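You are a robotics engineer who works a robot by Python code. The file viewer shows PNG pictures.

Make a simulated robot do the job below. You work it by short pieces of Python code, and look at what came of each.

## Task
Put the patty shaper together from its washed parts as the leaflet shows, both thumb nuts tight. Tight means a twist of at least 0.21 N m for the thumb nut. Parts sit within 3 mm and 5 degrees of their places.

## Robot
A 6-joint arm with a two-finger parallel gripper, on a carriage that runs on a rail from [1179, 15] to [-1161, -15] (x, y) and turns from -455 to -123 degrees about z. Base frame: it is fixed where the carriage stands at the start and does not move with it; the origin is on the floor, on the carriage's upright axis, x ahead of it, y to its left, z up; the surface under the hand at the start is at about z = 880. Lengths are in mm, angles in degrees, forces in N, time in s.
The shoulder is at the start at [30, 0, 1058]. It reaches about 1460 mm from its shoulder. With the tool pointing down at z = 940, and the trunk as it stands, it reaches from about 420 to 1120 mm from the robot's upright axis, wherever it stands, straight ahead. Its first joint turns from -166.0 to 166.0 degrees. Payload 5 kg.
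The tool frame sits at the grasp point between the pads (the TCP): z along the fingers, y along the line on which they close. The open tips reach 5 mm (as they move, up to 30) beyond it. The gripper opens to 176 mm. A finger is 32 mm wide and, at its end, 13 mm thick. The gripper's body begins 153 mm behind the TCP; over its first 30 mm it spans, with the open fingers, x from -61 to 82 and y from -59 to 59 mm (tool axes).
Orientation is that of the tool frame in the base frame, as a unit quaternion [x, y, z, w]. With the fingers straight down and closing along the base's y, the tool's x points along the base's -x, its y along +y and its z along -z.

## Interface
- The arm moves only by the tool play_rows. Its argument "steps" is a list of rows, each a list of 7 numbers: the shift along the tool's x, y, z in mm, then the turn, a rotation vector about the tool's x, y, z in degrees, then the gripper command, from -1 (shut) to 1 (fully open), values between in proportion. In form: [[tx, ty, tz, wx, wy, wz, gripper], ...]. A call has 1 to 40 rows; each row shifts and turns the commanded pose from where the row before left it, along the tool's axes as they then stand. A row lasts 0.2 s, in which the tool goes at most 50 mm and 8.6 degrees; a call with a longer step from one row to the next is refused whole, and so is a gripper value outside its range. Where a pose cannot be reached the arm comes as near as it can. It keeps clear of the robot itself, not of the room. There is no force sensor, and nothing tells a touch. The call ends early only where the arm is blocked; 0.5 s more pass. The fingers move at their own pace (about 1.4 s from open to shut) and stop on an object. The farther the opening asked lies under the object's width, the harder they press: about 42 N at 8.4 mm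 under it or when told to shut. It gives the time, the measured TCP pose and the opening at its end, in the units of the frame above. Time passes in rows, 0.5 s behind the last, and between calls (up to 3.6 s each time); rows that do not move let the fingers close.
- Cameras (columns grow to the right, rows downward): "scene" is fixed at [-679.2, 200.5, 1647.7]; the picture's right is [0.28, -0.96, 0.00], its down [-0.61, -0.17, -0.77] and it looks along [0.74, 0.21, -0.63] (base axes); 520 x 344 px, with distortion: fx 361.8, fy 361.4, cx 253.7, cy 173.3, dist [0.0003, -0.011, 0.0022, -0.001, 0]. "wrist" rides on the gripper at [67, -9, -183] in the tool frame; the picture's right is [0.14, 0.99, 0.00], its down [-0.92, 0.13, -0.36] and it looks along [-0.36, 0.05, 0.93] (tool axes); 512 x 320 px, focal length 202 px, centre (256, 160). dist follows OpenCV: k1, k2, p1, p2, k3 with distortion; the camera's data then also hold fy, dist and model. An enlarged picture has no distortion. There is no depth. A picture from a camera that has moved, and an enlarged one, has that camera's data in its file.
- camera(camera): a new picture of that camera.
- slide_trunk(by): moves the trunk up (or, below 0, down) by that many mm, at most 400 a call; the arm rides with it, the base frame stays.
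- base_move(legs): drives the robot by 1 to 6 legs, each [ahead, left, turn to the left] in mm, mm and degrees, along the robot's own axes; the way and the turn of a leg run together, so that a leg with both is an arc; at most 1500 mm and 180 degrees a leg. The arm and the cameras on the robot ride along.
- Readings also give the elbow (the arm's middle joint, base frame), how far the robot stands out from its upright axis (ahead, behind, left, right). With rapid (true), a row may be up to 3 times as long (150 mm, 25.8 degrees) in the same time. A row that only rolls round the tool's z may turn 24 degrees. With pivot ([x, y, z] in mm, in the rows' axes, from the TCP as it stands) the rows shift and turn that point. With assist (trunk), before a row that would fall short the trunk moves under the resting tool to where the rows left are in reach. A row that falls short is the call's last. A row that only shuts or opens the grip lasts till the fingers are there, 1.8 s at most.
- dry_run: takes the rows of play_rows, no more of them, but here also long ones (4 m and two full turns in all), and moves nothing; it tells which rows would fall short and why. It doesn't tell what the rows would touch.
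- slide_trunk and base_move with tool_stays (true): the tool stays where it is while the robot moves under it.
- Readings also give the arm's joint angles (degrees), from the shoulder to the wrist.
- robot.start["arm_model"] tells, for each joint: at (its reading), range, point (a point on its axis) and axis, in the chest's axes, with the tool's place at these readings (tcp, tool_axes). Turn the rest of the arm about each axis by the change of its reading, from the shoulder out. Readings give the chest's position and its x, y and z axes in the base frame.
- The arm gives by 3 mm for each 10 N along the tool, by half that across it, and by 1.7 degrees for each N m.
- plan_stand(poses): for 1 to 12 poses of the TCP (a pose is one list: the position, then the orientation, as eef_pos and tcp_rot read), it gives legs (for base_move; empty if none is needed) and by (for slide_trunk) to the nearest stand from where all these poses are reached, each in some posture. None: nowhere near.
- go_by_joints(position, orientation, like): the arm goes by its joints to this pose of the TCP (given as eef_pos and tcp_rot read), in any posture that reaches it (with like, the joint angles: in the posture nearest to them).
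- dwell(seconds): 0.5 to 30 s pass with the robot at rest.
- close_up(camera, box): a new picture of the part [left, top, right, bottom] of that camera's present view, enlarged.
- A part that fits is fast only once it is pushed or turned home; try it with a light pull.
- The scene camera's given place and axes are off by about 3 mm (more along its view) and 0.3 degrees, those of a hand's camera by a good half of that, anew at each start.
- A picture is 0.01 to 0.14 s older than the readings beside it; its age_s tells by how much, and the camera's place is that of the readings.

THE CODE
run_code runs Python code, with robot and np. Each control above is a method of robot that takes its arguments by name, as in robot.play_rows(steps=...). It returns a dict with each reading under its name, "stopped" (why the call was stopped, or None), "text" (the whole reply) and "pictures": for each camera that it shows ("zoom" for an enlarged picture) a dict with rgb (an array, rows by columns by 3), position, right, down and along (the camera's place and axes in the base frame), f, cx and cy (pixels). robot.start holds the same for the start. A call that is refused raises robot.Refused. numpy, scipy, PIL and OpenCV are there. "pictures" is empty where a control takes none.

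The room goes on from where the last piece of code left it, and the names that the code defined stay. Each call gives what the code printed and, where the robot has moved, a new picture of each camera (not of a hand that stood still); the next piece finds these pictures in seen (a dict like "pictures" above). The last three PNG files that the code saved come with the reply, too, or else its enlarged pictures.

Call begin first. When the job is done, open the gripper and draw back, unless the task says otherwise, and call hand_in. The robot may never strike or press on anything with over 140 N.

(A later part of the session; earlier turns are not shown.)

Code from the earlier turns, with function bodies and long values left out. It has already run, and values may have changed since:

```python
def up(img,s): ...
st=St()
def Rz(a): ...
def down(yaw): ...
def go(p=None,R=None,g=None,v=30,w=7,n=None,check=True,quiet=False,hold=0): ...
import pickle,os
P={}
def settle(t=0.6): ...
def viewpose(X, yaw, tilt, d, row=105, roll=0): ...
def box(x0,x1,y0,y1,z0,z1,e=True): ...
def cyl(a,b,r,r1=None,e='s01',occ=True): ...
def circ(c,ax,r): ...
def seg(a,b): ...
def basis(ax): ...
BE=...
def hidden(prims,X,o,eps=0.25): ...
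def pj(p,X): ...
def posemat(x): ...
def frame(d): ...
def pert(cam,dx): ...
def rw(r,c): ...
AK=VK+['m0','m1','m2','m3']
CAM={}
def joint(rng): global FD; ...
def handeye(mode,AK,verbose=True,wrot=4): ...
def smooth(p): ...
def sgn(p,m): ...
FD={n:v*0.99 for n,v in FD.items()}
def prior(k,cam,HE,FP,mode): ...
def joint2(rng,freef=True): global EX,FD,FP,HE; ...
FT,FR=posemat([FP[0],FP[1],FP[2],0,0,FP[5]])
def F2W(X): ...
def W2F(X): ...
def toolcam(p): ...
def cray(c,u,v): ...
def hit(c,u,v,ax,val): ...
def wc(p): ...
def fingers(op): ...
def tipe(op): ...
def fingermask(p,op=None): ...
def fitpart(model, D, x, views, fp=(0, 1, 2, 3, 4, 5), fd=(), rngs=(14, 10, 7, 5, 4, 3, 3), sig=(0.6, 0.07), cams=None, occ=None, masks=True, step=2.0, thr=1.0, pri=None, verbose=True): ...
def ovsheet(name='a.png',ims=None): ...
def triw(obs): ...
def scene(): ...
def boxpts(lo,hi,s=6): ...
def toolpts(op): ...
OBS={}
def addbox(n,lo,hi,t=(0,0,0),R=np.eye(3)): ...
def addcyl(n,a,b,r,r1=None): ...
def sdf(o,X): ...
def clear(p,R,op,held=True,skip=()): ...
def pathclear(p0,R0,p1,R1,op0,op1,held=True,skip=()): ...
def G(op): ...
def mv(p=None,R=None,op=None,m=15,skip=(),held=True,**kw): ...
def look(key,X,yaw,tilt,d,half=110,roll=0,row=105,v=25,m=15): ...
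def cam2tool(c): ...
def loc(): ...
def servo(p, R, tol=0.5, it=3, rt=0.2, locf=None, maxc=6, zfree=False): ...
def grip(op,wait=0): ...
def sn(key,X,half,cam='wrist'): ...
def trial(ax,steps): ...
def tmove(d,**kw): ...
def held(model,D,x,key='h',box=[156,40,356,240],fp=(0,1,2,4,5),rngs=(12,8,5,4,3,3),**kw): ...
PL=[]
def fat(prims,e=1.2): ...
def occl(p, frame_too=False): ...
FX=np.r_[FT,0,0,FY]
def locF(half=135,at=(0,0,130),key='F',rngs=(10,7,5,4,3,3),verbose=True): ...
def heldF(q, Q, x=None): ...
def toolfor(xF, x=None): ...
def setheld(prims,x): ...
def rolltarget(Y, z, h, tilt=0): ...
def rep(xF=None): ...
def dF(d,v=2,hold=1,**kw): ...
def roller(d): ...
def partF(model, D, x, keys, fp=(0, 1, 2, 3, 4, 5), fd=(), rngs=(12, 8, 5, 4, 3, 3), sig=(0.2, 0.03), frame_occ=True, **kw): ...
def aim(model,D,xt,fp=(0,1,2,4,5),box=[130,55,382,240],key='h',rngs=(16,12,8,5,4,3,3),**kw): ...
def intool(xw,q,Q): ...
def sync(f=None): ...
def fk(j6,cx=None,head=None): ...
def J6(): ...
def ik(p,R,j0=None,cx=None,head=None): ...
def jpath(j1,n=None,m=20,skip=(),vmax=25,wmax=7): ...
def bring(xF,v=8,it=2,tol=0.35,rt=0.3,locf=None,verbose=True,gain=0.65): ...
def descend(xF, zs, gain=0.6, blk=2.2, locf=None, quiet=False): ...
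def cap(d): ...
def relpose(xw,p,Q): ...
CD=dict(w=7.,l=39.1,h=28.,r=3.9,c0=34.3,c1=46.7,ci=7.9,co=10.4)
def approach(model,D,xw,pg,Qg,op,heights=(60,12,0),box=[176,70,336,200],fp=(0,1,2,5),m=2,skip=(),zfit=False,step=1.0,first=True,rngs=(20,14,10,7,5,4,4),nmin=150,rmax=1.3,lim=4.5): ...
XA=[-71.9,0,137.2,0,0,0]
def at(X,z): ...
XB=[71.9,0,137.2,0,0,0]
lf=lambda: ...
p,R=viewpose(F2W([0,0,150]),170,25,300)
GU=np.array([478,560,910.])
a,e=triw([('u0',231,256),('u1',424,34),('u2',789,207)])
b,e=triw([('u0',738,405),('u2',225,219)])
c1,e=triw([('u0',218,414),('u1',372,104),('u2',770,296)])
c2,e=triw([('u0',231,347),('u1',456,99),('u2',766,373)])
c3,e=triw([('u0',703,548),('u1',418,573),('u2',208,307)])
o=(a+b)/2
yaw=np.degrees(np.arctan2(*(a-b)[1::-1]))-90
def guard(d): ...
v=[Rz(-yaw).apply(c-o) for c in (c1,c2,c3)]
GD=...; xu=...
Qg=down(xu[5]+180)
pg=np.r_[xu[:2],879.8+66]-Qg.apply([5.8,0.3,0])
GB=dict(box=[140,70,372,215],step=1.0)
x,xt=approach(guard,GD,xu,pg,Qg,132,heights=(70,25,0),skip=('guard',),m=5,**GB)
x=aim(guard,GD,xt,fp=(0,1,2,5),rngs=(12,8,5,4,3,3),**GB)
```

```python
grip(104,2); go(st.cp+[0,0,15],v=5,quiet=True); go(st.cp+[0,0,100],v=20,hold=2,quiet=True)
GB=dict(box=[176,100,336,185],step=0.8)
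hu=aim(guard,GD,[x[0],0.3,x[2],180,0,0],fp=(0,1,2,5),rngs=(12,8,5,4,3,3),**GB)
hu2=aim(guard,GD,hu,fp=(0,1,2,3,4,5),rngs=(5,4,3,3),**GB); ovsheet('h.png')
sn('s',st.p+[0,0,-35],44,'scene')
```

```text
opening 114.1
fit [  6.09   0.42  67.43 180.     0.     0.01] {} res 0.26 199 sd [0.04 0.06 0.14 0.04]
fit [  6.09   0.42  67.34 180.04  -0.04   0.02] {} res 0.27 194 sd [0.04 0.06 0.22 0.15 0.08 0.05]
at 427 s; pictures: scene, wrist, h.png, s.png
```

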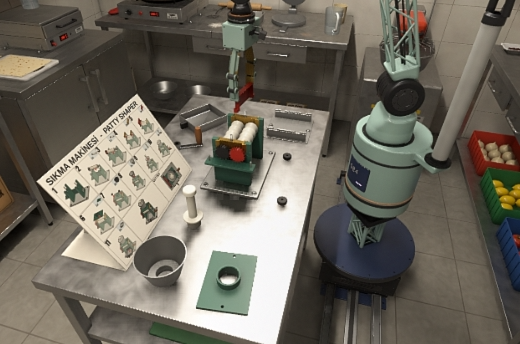

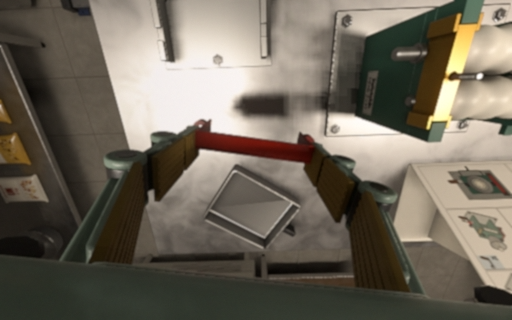

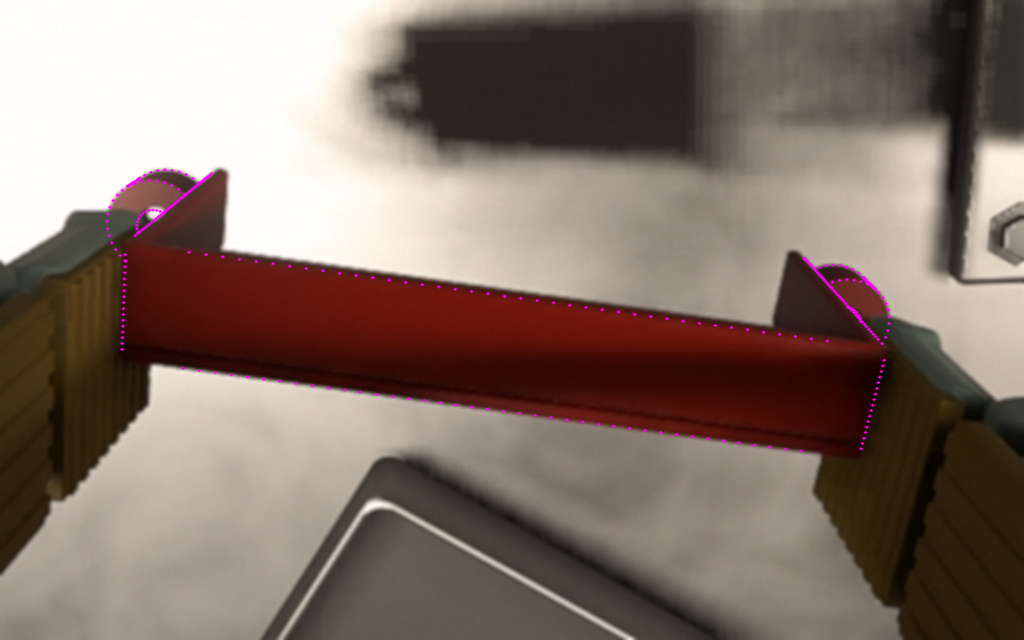

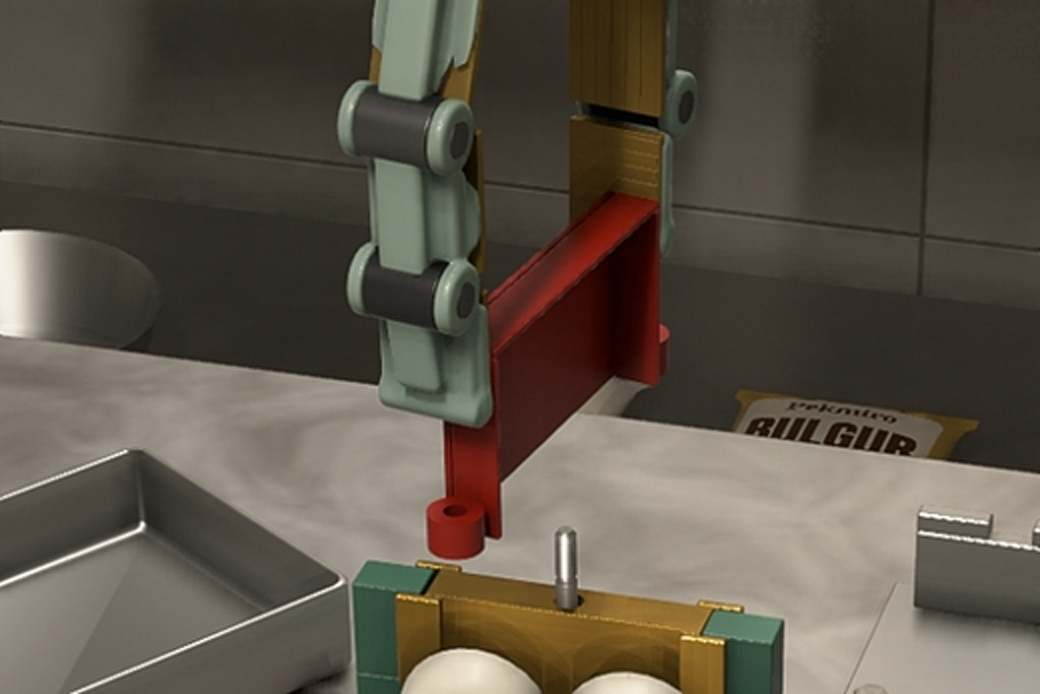

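```python
def pinm(d): return [cyl((0,0,0),(0,0,d['h']-d['c']),d['r'],e='s'),cyl((0,0,d['h']-d['c']),(0,0,d['h']),d['r'],d['rt'],e='1',occ=False)]
def occF(X,o):
    pr=[p for p in frame(FD) if p[0]=='box']; return hidden(pr,X,o)
ks=[k for k in AK if k[0]!='m' or k in('m0','m3')]
for k in ks: P[k].setdefault('open',176)
for x0,D in (([-94.7,-65.2,97.5],dict(h=18,c=1.5,r=2.5,rt=1.5)),([-94.7,65.2,97.5],dict(h=18,c=1.5,r=2.5,rt=1.5)),([-71.9,0,137.5],dict(h=48.5,c=1,r=3,rt=2.4)),([71.9,0,137.5],dict(h=48.5,c=1,r=3,rt=2.4))):
    fitpart(pinm,D,x0+[0,0,0],ks,fp=(0,1),fd=('h','r','rt'),rngs=(4,3,3,2.5),sig=None,cams=[dict(CAM[k],f=P[k]['f']) for k in ks],occ=occF,step=1,thr=3)
setheld(guard(GD),[6.09,0.42,67.4,180,0,0.01]); del OBS['guard']; sync()
XG=[-94.7,0,97.3,0,0,0]
p,Q=toolfor(at(XG,215)); mv([st.cp[0],st.cp[1],p[2]],quiet=True); mv(p,Q,hold=2,quiet=True); settle()
lf=lambda:locF(at=(-25,0,130),half=150,verbose=False)
sync(lf); print(heldF(st.q,st.Q)[0]); bring(at([-96,0,0,0,0,0],172),it=1,locf=lf); ovsheet()
```

```text
fit [-95.66 -64.86  97.5    0.     0.     0.  ] {'h': 18.8, 'r': 2.7, 'rt': 1.5} res 0.74 640 sd [0.06 0.04]
fit [-95.56  64.93  97.5    0.     0.     0.  ] {'h': 19.1, 'r': 2.7, 'rt': 1.6} res 0.79 692 sd [0.06 0.04]
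fit [-71.95  -0.   137.5    0.     0.     0.  ] {'h': 49.7, 'r': 2.8, 'rt': 2.1} res 0.4 1961 sd [0.03 0.02]
fit [ 71.87  -0.02 137.5    0.     0.     0.  ] {'h': 48.7, 'r': 2.8, 'rt': 1.9} res 0.35 2050 sd [0.02 0.02]
[-93.89   2.02 216.73]
part at [-98.19   0.15 170.72] rot err [0.4  0.19 0.06] [  0.44 282.  ]
part at [-96.07  -0.14 171.92] rot err [-0.1   0.15  0.09] [  0.4 284. ]
at 435 s; pictures: scene, wrist, a.png
```

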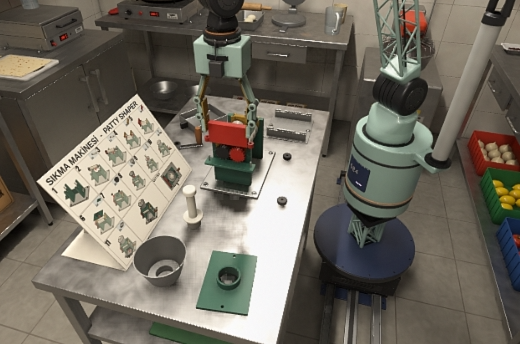

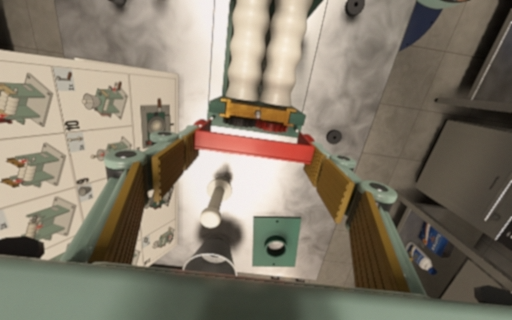

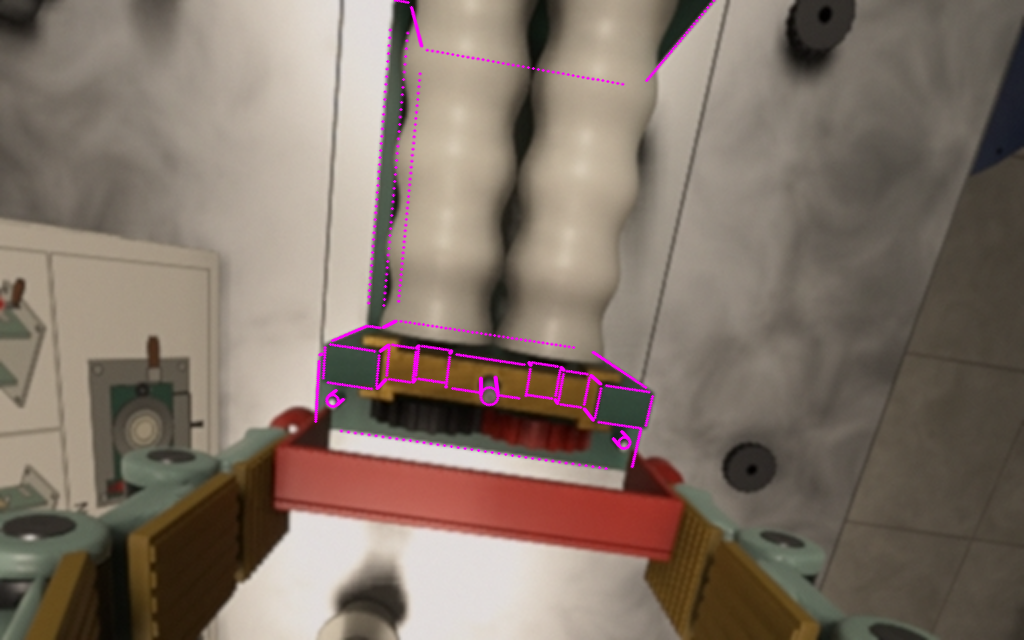

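```python
FD.update(px=95.6,py=64.9,pz=115.3,pr=2.7); lf()
w=P['F']['wcfix']; ims=[]
for s in (-1,1):
    p=sn('a',F2W([-95.6,s*64.9,116]),43); p['wcfix']=w
    x,D=partF(pinm,dict(h=19,c=1.5,r=2.7,rt=1.55),[-95.6,s*64.9,97.5,0,0,0],['a'],fp=(0,1),sig=None,frame_occ=False,rngs=(8,6,5,5),step=0.5)
    u,v=pj(wc(p),F2W([-95.6,s*64.9,110])[None])[0].astype(int); ims.append(up(st.ov[0][max(v-80,0):v+80,u-128:u+128],3))
ovsheet(ims=ims)
```

```text
fit [-95.51 -64.39  97.5    0.     0.     0.  ] {} res 1.0 86 sd [0.07 0.08]
fit [-95.97  64.8   97.5    0.     0.     0.  ] {} res 0.75 82 sd [0.06 0.07]
at 435 s; pictures: a.png
```

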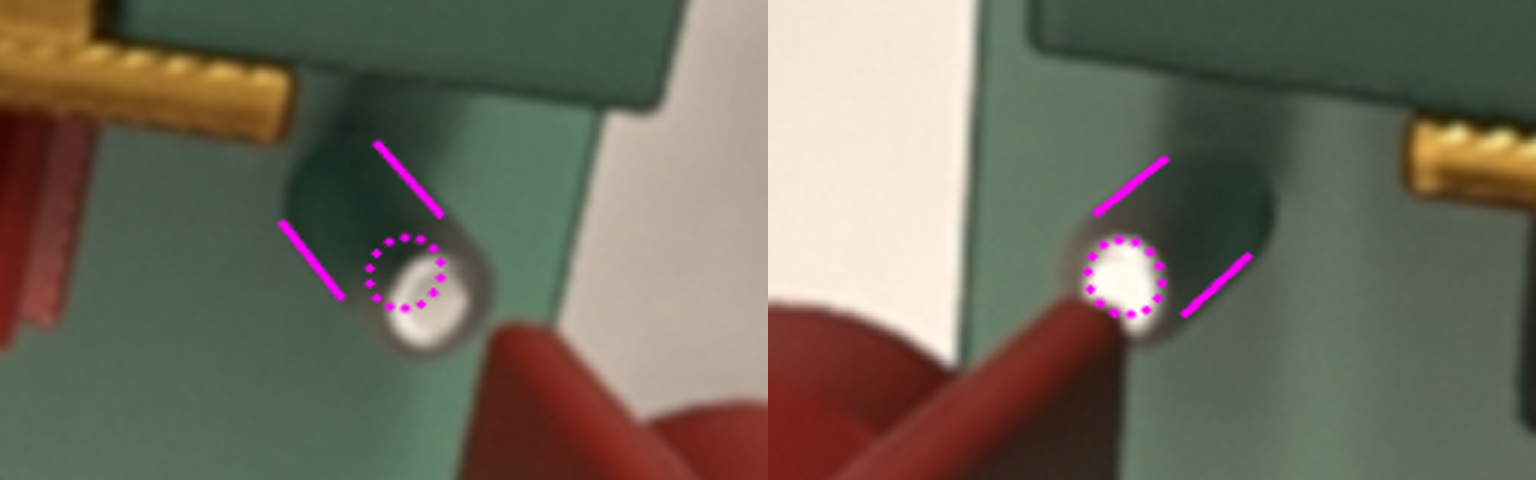

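```python
XG=[-95.8,0,97.3,0,0,0]
ok=descend([-96.3,0,97.3,0,0,0],[160,145,130],locf=lf)
bring(at(XG,121),it=3,locf=lf,v=3); ovsheet()
print(aim(guard,GD,st.hp[1],fp=(0,1,2,4,5),rngs=(4,3,3),**GB))
sn('s',F2W([-96,0,130]),44,'scene')
```

```text
want 160 part at [-96.94  -1.17 159.96] rot err [-0.11  0.    0.08] [  0.38 269.  ]
want 145 part at [-96.57  -0.4  144.81] rot err [-0.04  0.11  0.09] [  0.44 236.  ]
want 130 part at [-96.73   0.63 130.03] rot err [-0.1   0.08  0.13] [  0.23 158.  ]
part at [-95.38  -1.34 120.75] rot err [-0.09  0.1   0.16] [  0.24 155.  ]
part at [-95.91   0.14 120.15] rot err [-0.1   0.05  0.15] [  0.2 153. ]
fit [  6.08   0.41  66.97 180.    -0.09  -0.01] {} res 0.29 185 sd [0.06 0.08 0.3  0.11 0.05]
[  6.08   0.41  66.97 180.    -0.09  -0.01]
at 442 s; pictures: scene, wrist, a.png, h.png, s.png
```

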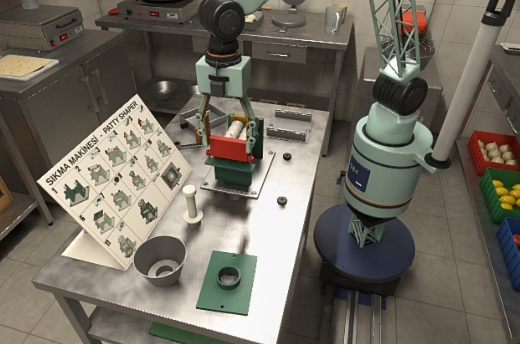

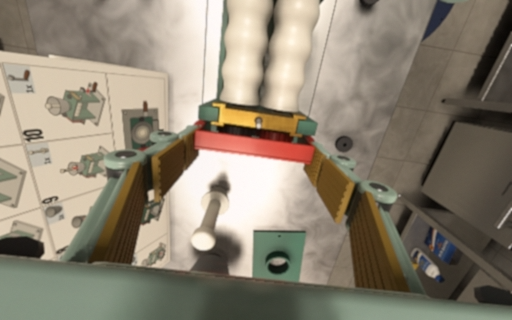

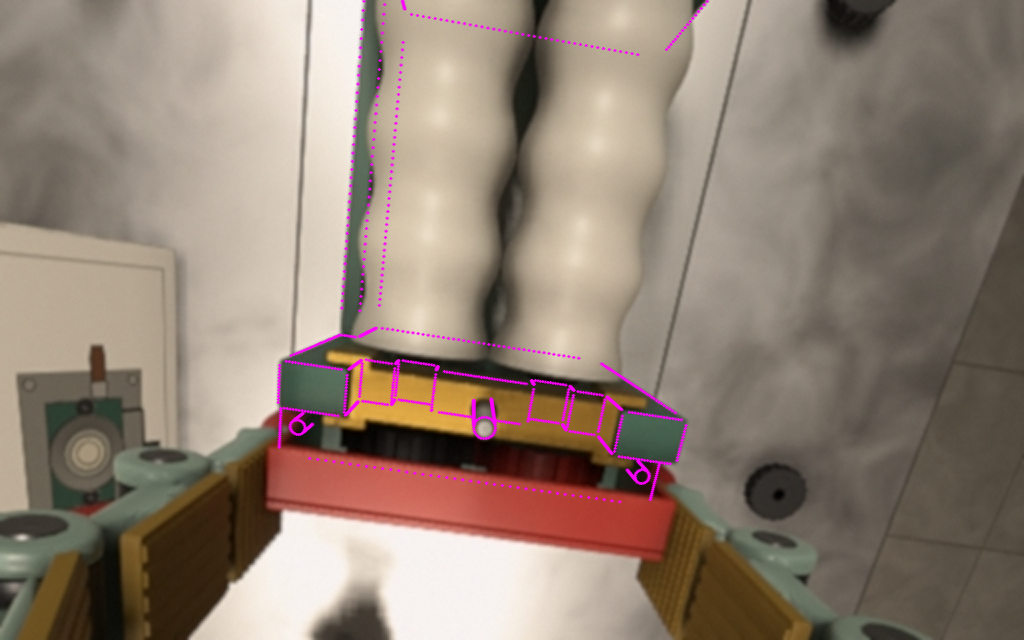

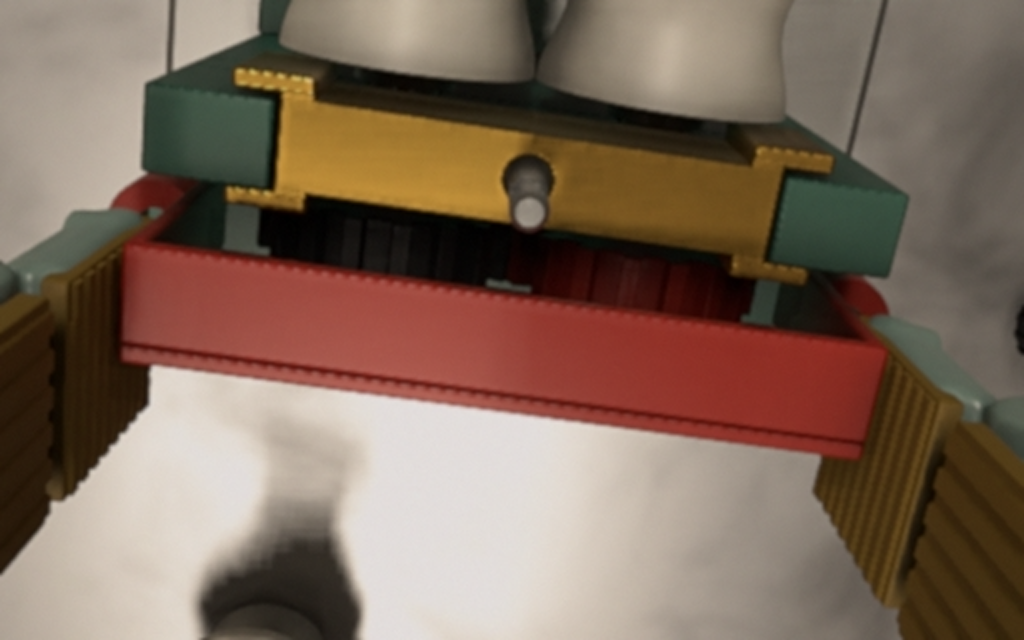

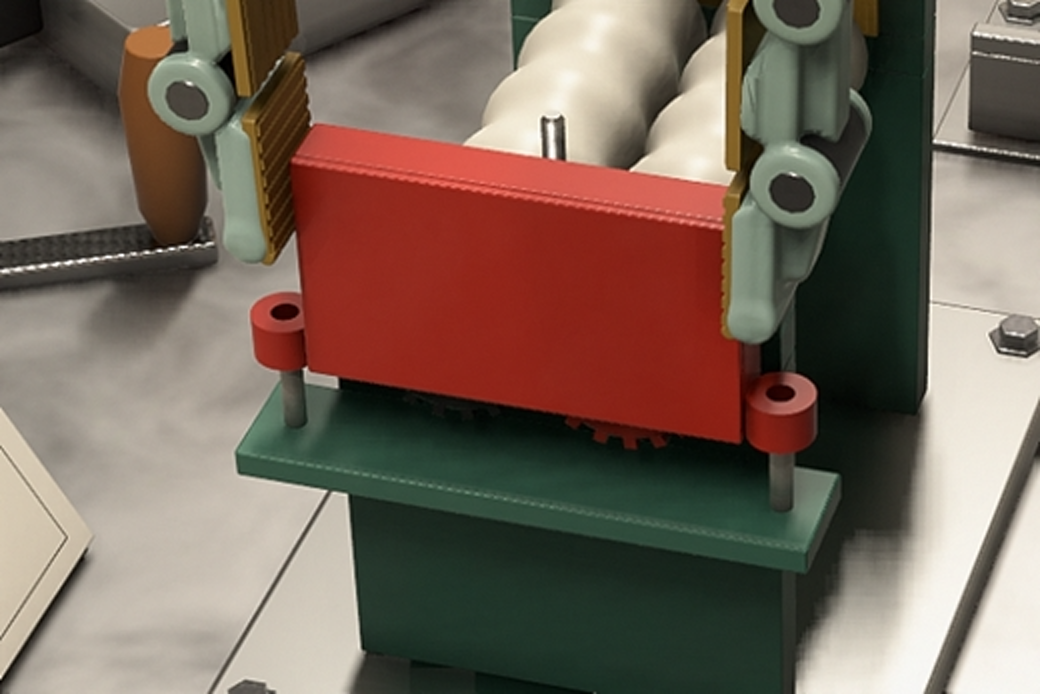

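```python
ok=descend(XG,[117.5,115,112,107,102,98.5],locf=lf)
sn('s',F2W([-96,0,130]),44,'scene')
```

```text
want 117.5 part at [-96.87  -0.1  117.51] rot err [-0.09 -0.01  0.1 ] [  0.16 153.  ]
want 115 part at [-95.81   0.03 116.09] rot err [-0.09  0.08  0.14] [  0.17 153.  ]
want 112 part at [-95.46  -0.12 112.16] rot err [-0.09  0.19  0.05] [  0.2 152. ]
want 107 part at [-96.51   0.16 106.57] rot err [-0.17  0.03  0.11] [  0.2 153. ]
want 102 part at [-96.16   0.56 101.92] rot err [-0.38  0.05  0.07] [  0.2 149. ]
want 98.5 part at [-95.41  -0.16  98.16] rot err [-0.08  0.24  0.01] [  0.22 150.  ]
at 447 s; pictures: scene, wrist, s.png
```

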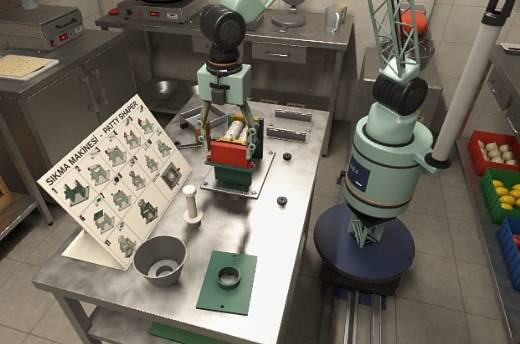

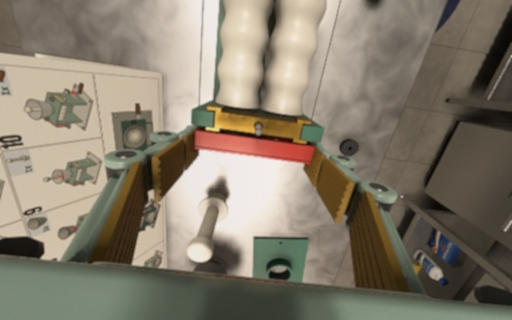

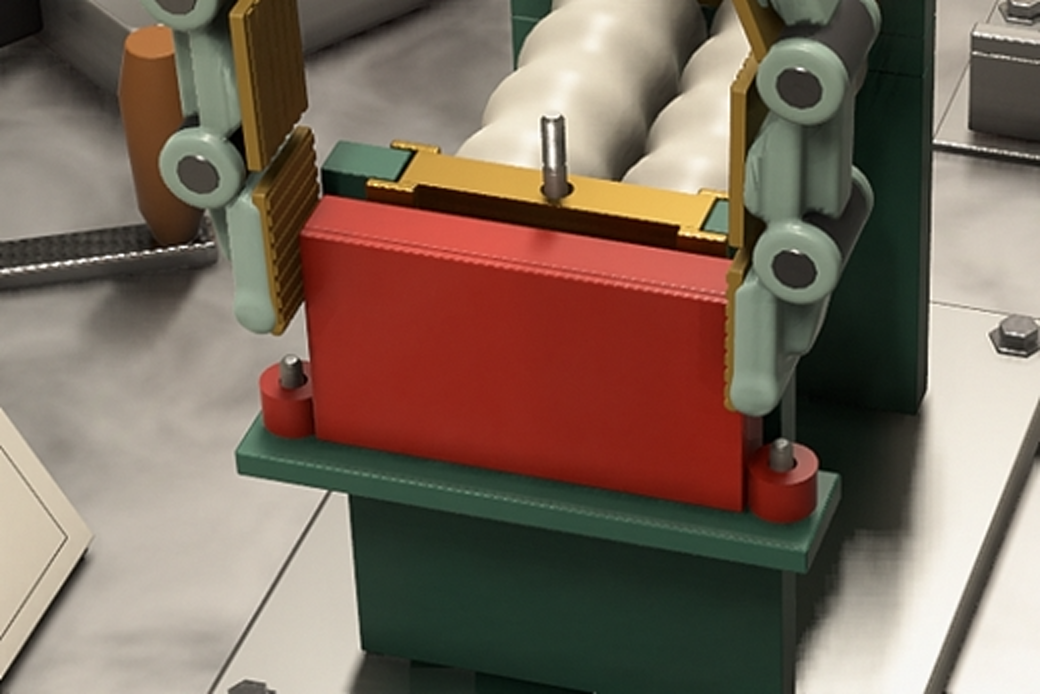

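```python
dF([-0.2,0,-3]); q,Q=lf(); print(heldF(q,Q)[0]); dF([0,0,1.5])
grip(130,1); st.hp=None; st.held=None
dF([0,0,40],v=8); dF([0,0,70],v=20)
PL.append((guard(GD),XG)); addbox('guardP',(-103.6,-57,97),(-85.5,57,160.5),FT,FR); addbox('guardL',(-104.6,-74,97),(-87,74,117),FT,FR)
sync(); sn('s',F2W([-96,0,130]),44,'scene')
LI=np.array([-197,403,890.])
mv([-50,400,1160],down(150),op=176,quiet=True)
look('l0',LI,90,0,340,half=95)
look('l1',LI,180,15,330,half=95)
```

```text
[-95.75   0.55  97.51]
opening 130.1
t 457.6 p [-200.8  437.6 1044.6] err [ 0.35  2.95 -0.52] rerr [0.16, -0.16, 0.08] open 176.0 J [-24.9, 41.5, 0.0, 71.0, -0.2, 67.6, 63.8] stop None
t 461.5 p [-189.6  398.3 1036.8] err [ 1.4  -0.41 -1.89] rerr [0.11, -0.18, -0.01] open 176.0 J [-24.3, 33.2, 0.0, 89.6, 9.4, 44.1, -32.7] stop None
at 462 s; pictures: scene, wrist, s.png, l0.png, l1.png
```

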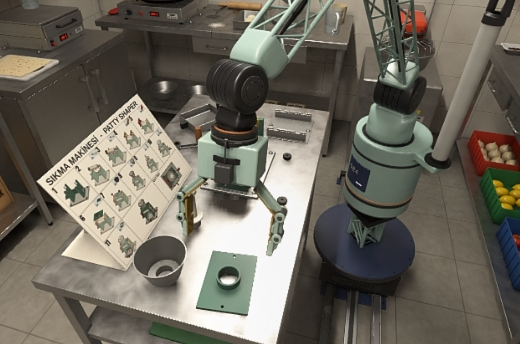

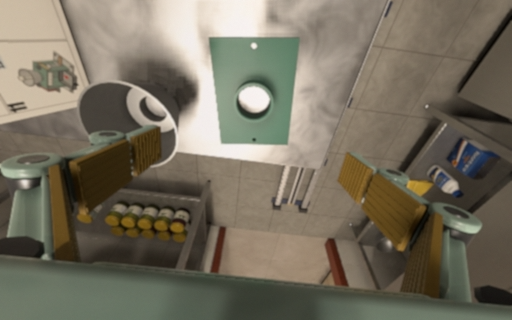

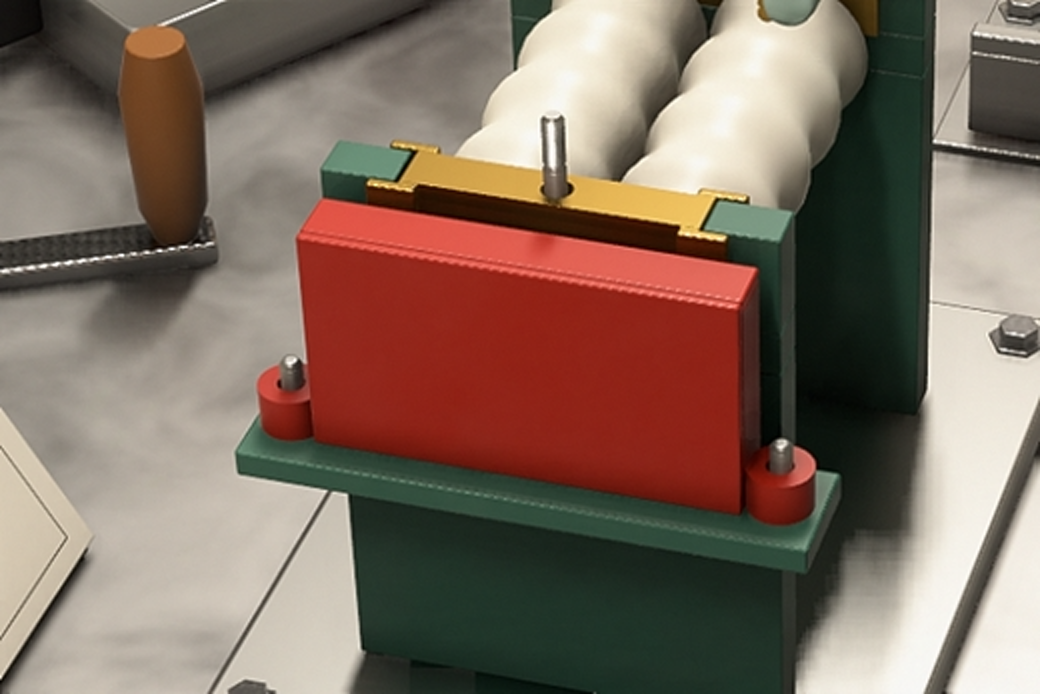

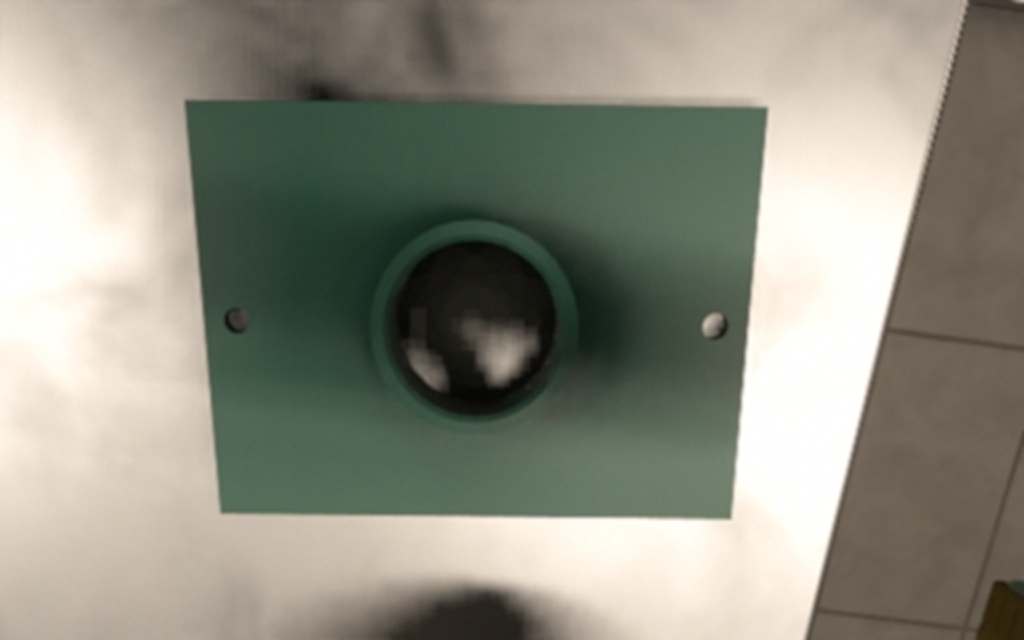

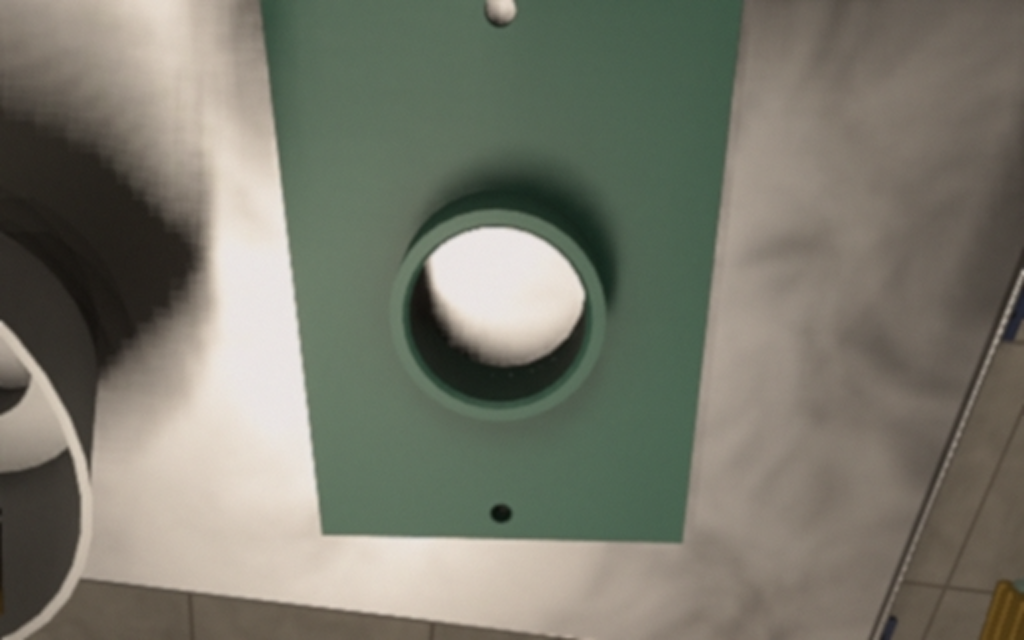

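```python
a,e=triw([('l0',237,320),('l1',500,10)]); print(a,e)
b,e=triw([('l0',714,326),('l1',501,513)]); print(b,e)
c1,e=triw([('l0',767,107),('l1',683,542)]); print(c1,e)
c2,e=triw([('l0',474,326),('l1',498,316)]); print(c2,e)
o=(a+b)/2; yaw=np.degrees(np.arctan2(*(a-b)[1::-1])); print(o,yaw,np.linalg.norm(a-b),Rz(-yaw).apply(c1-o))
def lid(d):
    g=type('G',(),d)
    return [box(-g.a,g.a,-g.b,g.b,0,g.t),circ((-g.p,0,g.t),(0,0,1),g.r),circ((g.p,0,g.t),(0,0,1),g.r),cyl((0,0,g.t),(0,0,g.h),g.R),circ((0,0,g.h),(0,0,1),g.Ri)]
v=np.abs(Rz(-yaw).apply(c1-o))
LD=dict(a=v[0],b=v[1],t=6.,p=72.,r=3.7,R=29.,Ri=24.5,h=24.)
look('l2',LI,120,30,330,half=110)
xl,LD=fitpart(lid,LD,[o[0],o[1],879.8,0,0,yaw],['l0','l1','l2'],fp=(0,1,5),fd=tuple(LD),rngs=(14,10,8,6,5,4,4),step=1.0); ovsheet()
```

```text
[-118.2   414.9   888.84] [0.9, 0.9]
[-259.56  395.98  890.05] [0.89, 0.89]
[-261.81  335.53  888.76] [1.06, 1.06]
[-188.99  405.02  905.44] [0.49, 0.49]
[-188.88  405.44  889.44] 7.626091020734018 142.63110662776148 [-81.56 -59.61  -0.69]
t 464.5 p [-178.6  363.4 1031.4] err [-0.03  0.89 -0.67] rerr [-0.03, -0.11, -0.16] open 176.0 J [-36.4, 29.7, 0.0, 102.2, -41.1, 33.1, 77.5] stop None
fit [-189.44  405.79  879.8     0.      0.      7.59] {'a': 82.0, 'b': 60.0, 't': 6.8, 'p': 72.1, 'r': 3.5, 'R': 29.4, 'Ri': 24.3, 'h': 25.5} res 0.34 1025 sd [0.37 0.37 0.05]
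at 465 s; pictures: scene, wrist, l2.png, a.png
```

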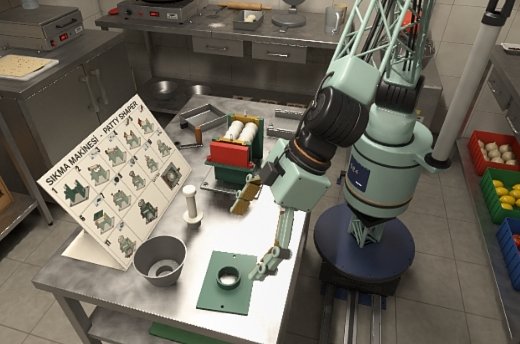

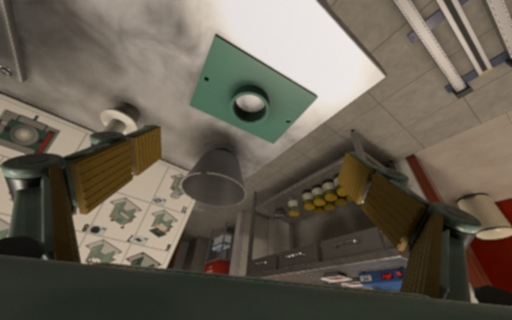

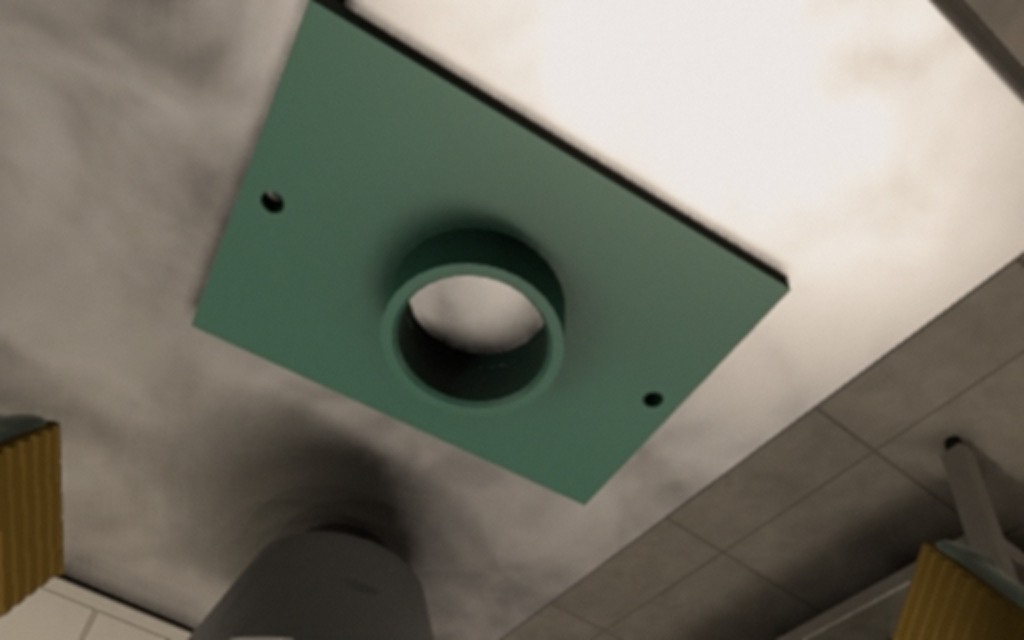

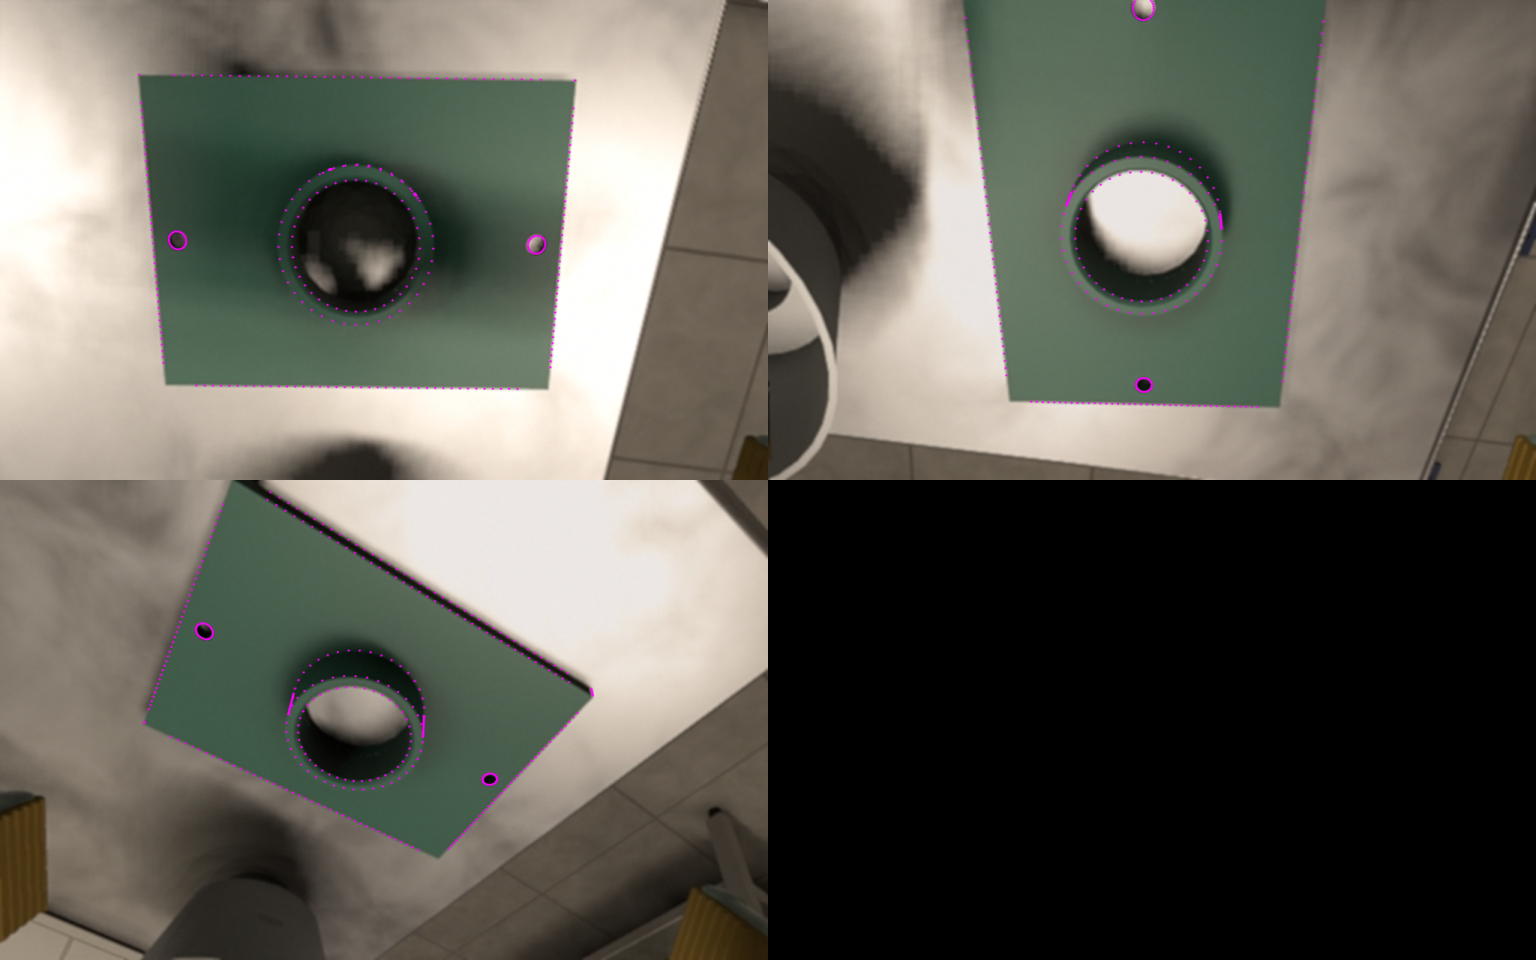

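```python
mv([-50,400,1170],down(100),quiet=True); sync()
for k,v in (('A1',(90,20,300)),('A2',(0,20,300)),('A3',(0,-5,290))):
    p,R=viewpose(F2W([-45,0,150]),*v); mv(p,R,hold=2,quiet=True); settle(); sync(); locF(key=k,at=(-45,0,140),half=125)
a=PL.pop(); XGm,GD2=partF(guard,GD,XG,['A1','A2','A3'],fp=(0,1,2,5),fd=('x0','x1','l','h'),rngs=(7,5,4,3,3),step=1); PL.append(a); ovsheet()
for i,X in ((3,XB),(2,XA)):
    a=PL.pop(i); x,_=partF(cap,CD,X,['A1','A2','A3'],fp=(0,1,2,5),rngs=(7,5,4,3,3),step=1); PL.insert(i,a)
```

```text
locF dv [ 0.77  0.01  0.35 -0.04  0.05 -0.02] sd [0.14 0.16 0.19] res [  0.5 340. ]
 locF dv [-0.33  0.14 -0.73  0.02 -0.02  0.03] sd [0.16 0.14 0.21] res [  0.66 306.  ]
 locF dv [0.64 0.21 0.23 0.08 0.04 0.02] sd [0.14 0.16 0.32] res [  0.5 231. ]
fit [-95.2    0.51  97.64   0.     0.     0.05] {'x0': -7.8, 'x1': 10.4, 'l': 56.4, 'h': 63.9} res 0.36 855 sd [0.14 0.13 0.33 0.04]
fit [ 72.37  -0.58 137.61   0.     0.    -0.07] {} res 0.43 885 sd [0.17 0.13 0.25 0.06]
fit [-71.42  -0.07 137.58   0.     0.    -0.09] {} res 0.53 1064 sd [0.12 0.13 0.25 0.04]
at 475 s; pictures: scene, wrist, a.png
```

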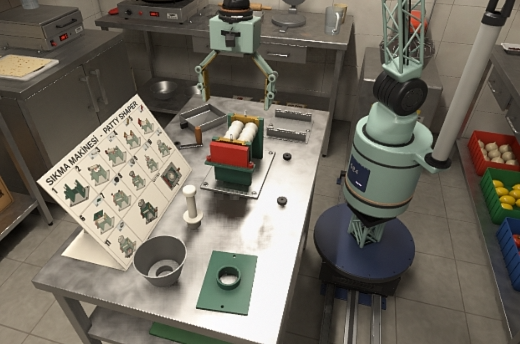

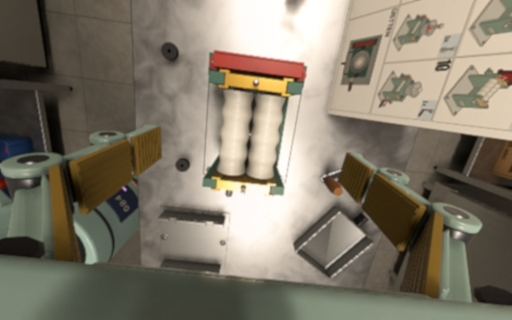

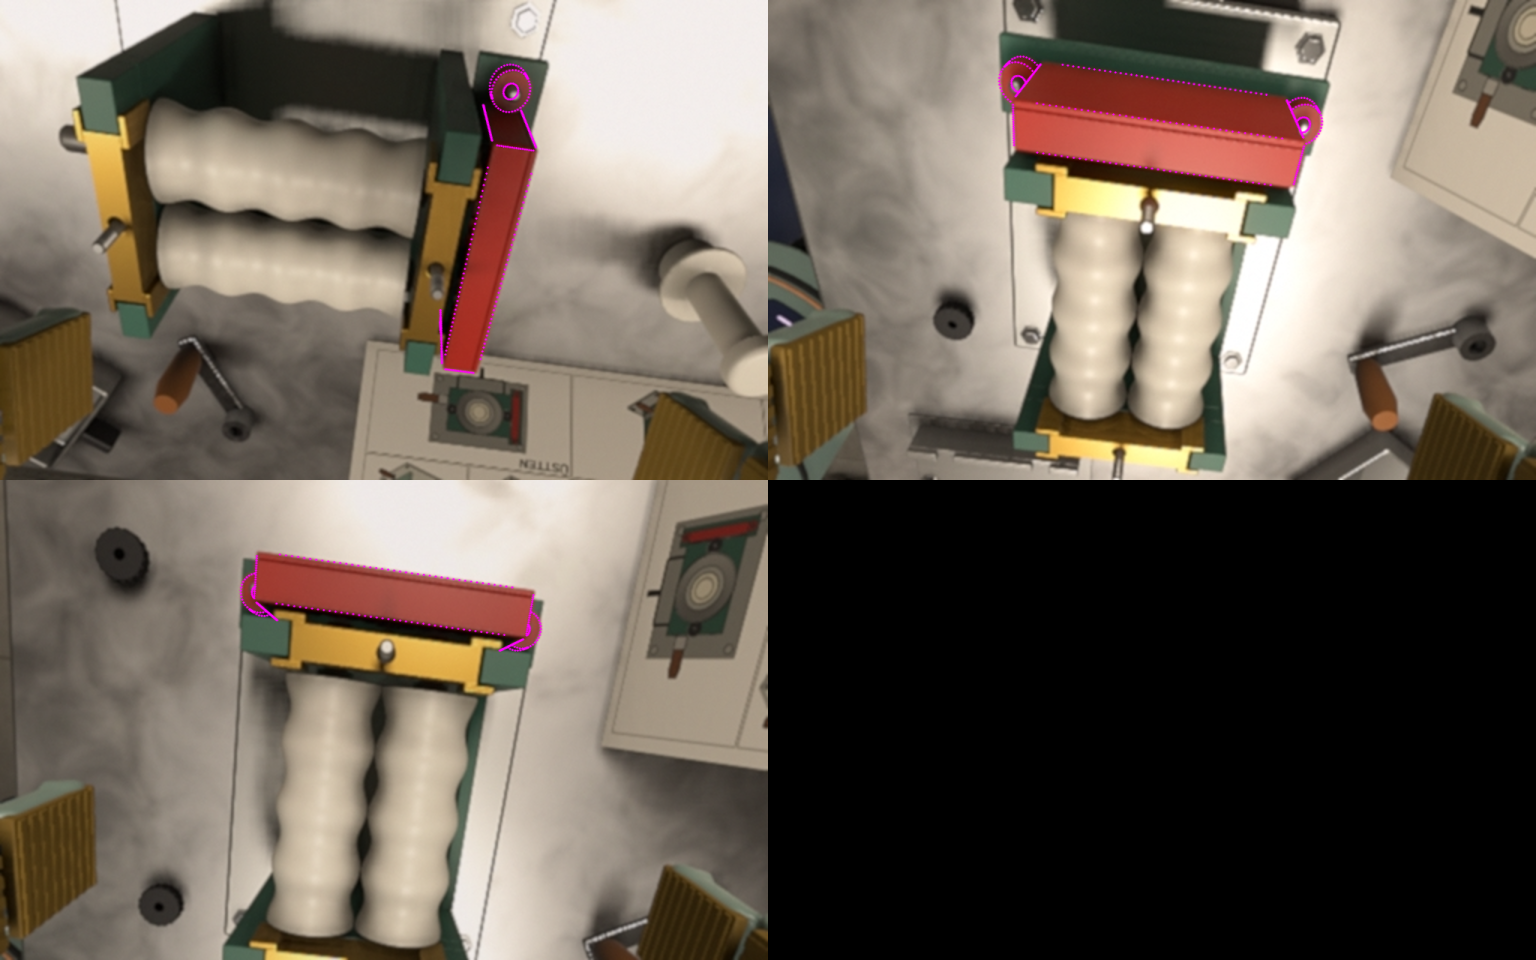

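```python
src9=r'''
def xform(prims,x):
    t,R=posemat(x); L=[]; f=lambda v:t+R@v
    for p in prims:
        if p[0]=='box':
            B=np.array([p[1],p[2]])
            if p[3]: L+=[seg(f(B[a,[0,1,2]]),f(B[b,[0,1,2]])) for a,b in BE]
            a,b=f(p[1]),f(p[2]); L.append(('box',np.minimum(a,b)+0.15,np.maximum(a,b)-0.15,False))
        elif p[0]=='seg': L.append(seg(f(p[1]),f(p[2])))
        elif p[0]=='circ': L.append(circ(f(p[1]),R@p[2],p[3]))
        else: L.append(('cyl',f(p[1]),f(p[2]))+p[3:])
    return L
REF=[]
def refm(d): return frame(d)+REF
def locF(half=135,at=(0,0,130),key='F',rngs=(10,7,5,4,3,3),verbose=True):
    p=sn(key,F2W(at),half); os.remove(key+'.png')
    fitpart(refm,FD,FX,[key],fp=(),sig=(0.8,0.08),occ=occl(p),rngs=rngs,step=2.5,verbose=False)
    c=st.lc[0]; cw=dict(c,o=F2W(c['o']),M=FR@c['M']); p['wcfix']=cw; q,Q=cam2tool(cw)
    if verbose: print(' locF dv',st.dv[0],'sd',st.sd[:3],'res',np.round(st.res,2))
    st.off=q-st.cp; st.q,st.Q=q,Q
    return q,Q
'''
open('lib.py','a').write(src9); exec(src9)
PL.pop(); REF[:]=xform(guard(GD2),XGm)
LD.update(t=6.3,h=25.3)
Qg=down(xl[5]); pg=np.r_[xl[:2],879.8+6.3+3+29.6]-Qg.apply([0,0.3,0])
mv([-60,400,1170],Qg,op=76,quiet=True); mv(pg+[0,0,120],Qg,hold=2,quiet=True); sync()
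LB=dict(box=[140,50,372,215],step=1.2)
x,xt=approach(lid,LD,xl,pg,Qg,76,heights=(70,25,0),skip=('lid',),m=5,**LB)
x=aim(lid,LD,xt,fp=(0,1,2,5),rngs=(12,8,5,4,3,3),**LB); ovsheet('h.png'); print(xt)
```

```text
h 70 part off [-3.76  2.75  3.06] rot [ 0.01 -0.19  0.  ] [  0.41 297.  ] vs expected [-0.85 -0.66  0.  ]
h 25 part off [-0.84 -0.02 -2.46] rot [-0.12 -0.11 -0.02] [  0.59 294.  ] vs expected [-0.41 -0.01  0.  ]
h 0 part off [ 0.61 -0.21 -0.16] rot [ 0.02  0.38 -0.06] [  0.9 295. ] vs expected [-1.03  0.58  0.  ]
fit [   0.76    0.07   38.03 -180.      0.    180.01] {} res 0.53 289 sd [0.04 0.05 0.12 0.05]
[   0.     0.3   38.9 -180.     0.   180. ]
at 484 s; pictures: scene, wrist, h.png
```

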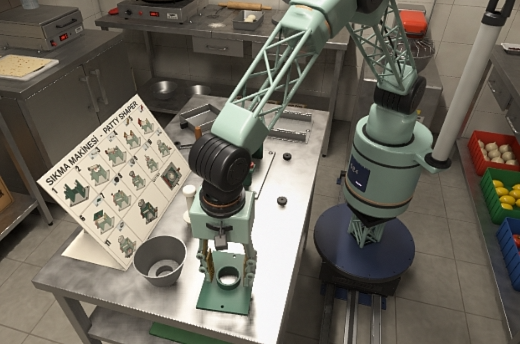

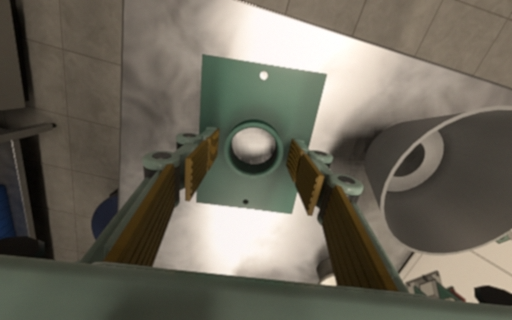

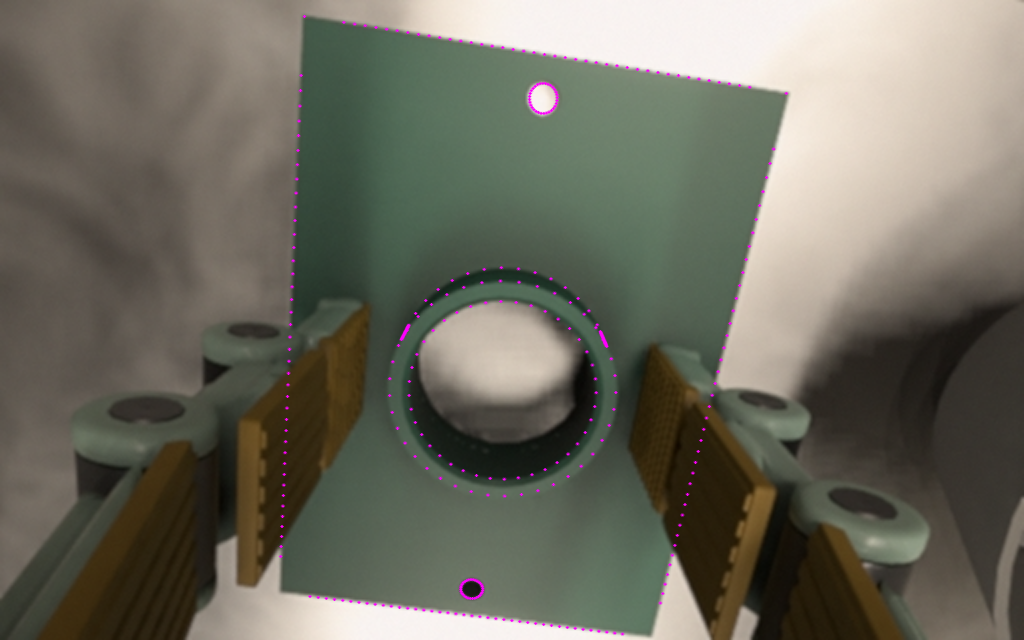

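```python
grip(47,2); go(st.cp+[0,0,15],v=5,quiet=True); go(st.cp+[0,0,100],v=15,hold=2,quiet=True)
LB=dict(box=[124,50,388,218],step=1.0)
hl=aim(lid,LD,[x[0],0.3,x[2],180,0,180],fp=(0,1,2,3,4,5),rngs=(12,8,5,4,3,3),**LB); ovsheet('h.png')
```

```text
opening 58.9
fit [  0.79   0.32  38.02 180.16  -0.37 179.96] {} res 0.28 290 sd [0.04 0.06 0.13 0.17 0.1  0.06]
at 488 s; pictures: scene, wrist, h.png
```

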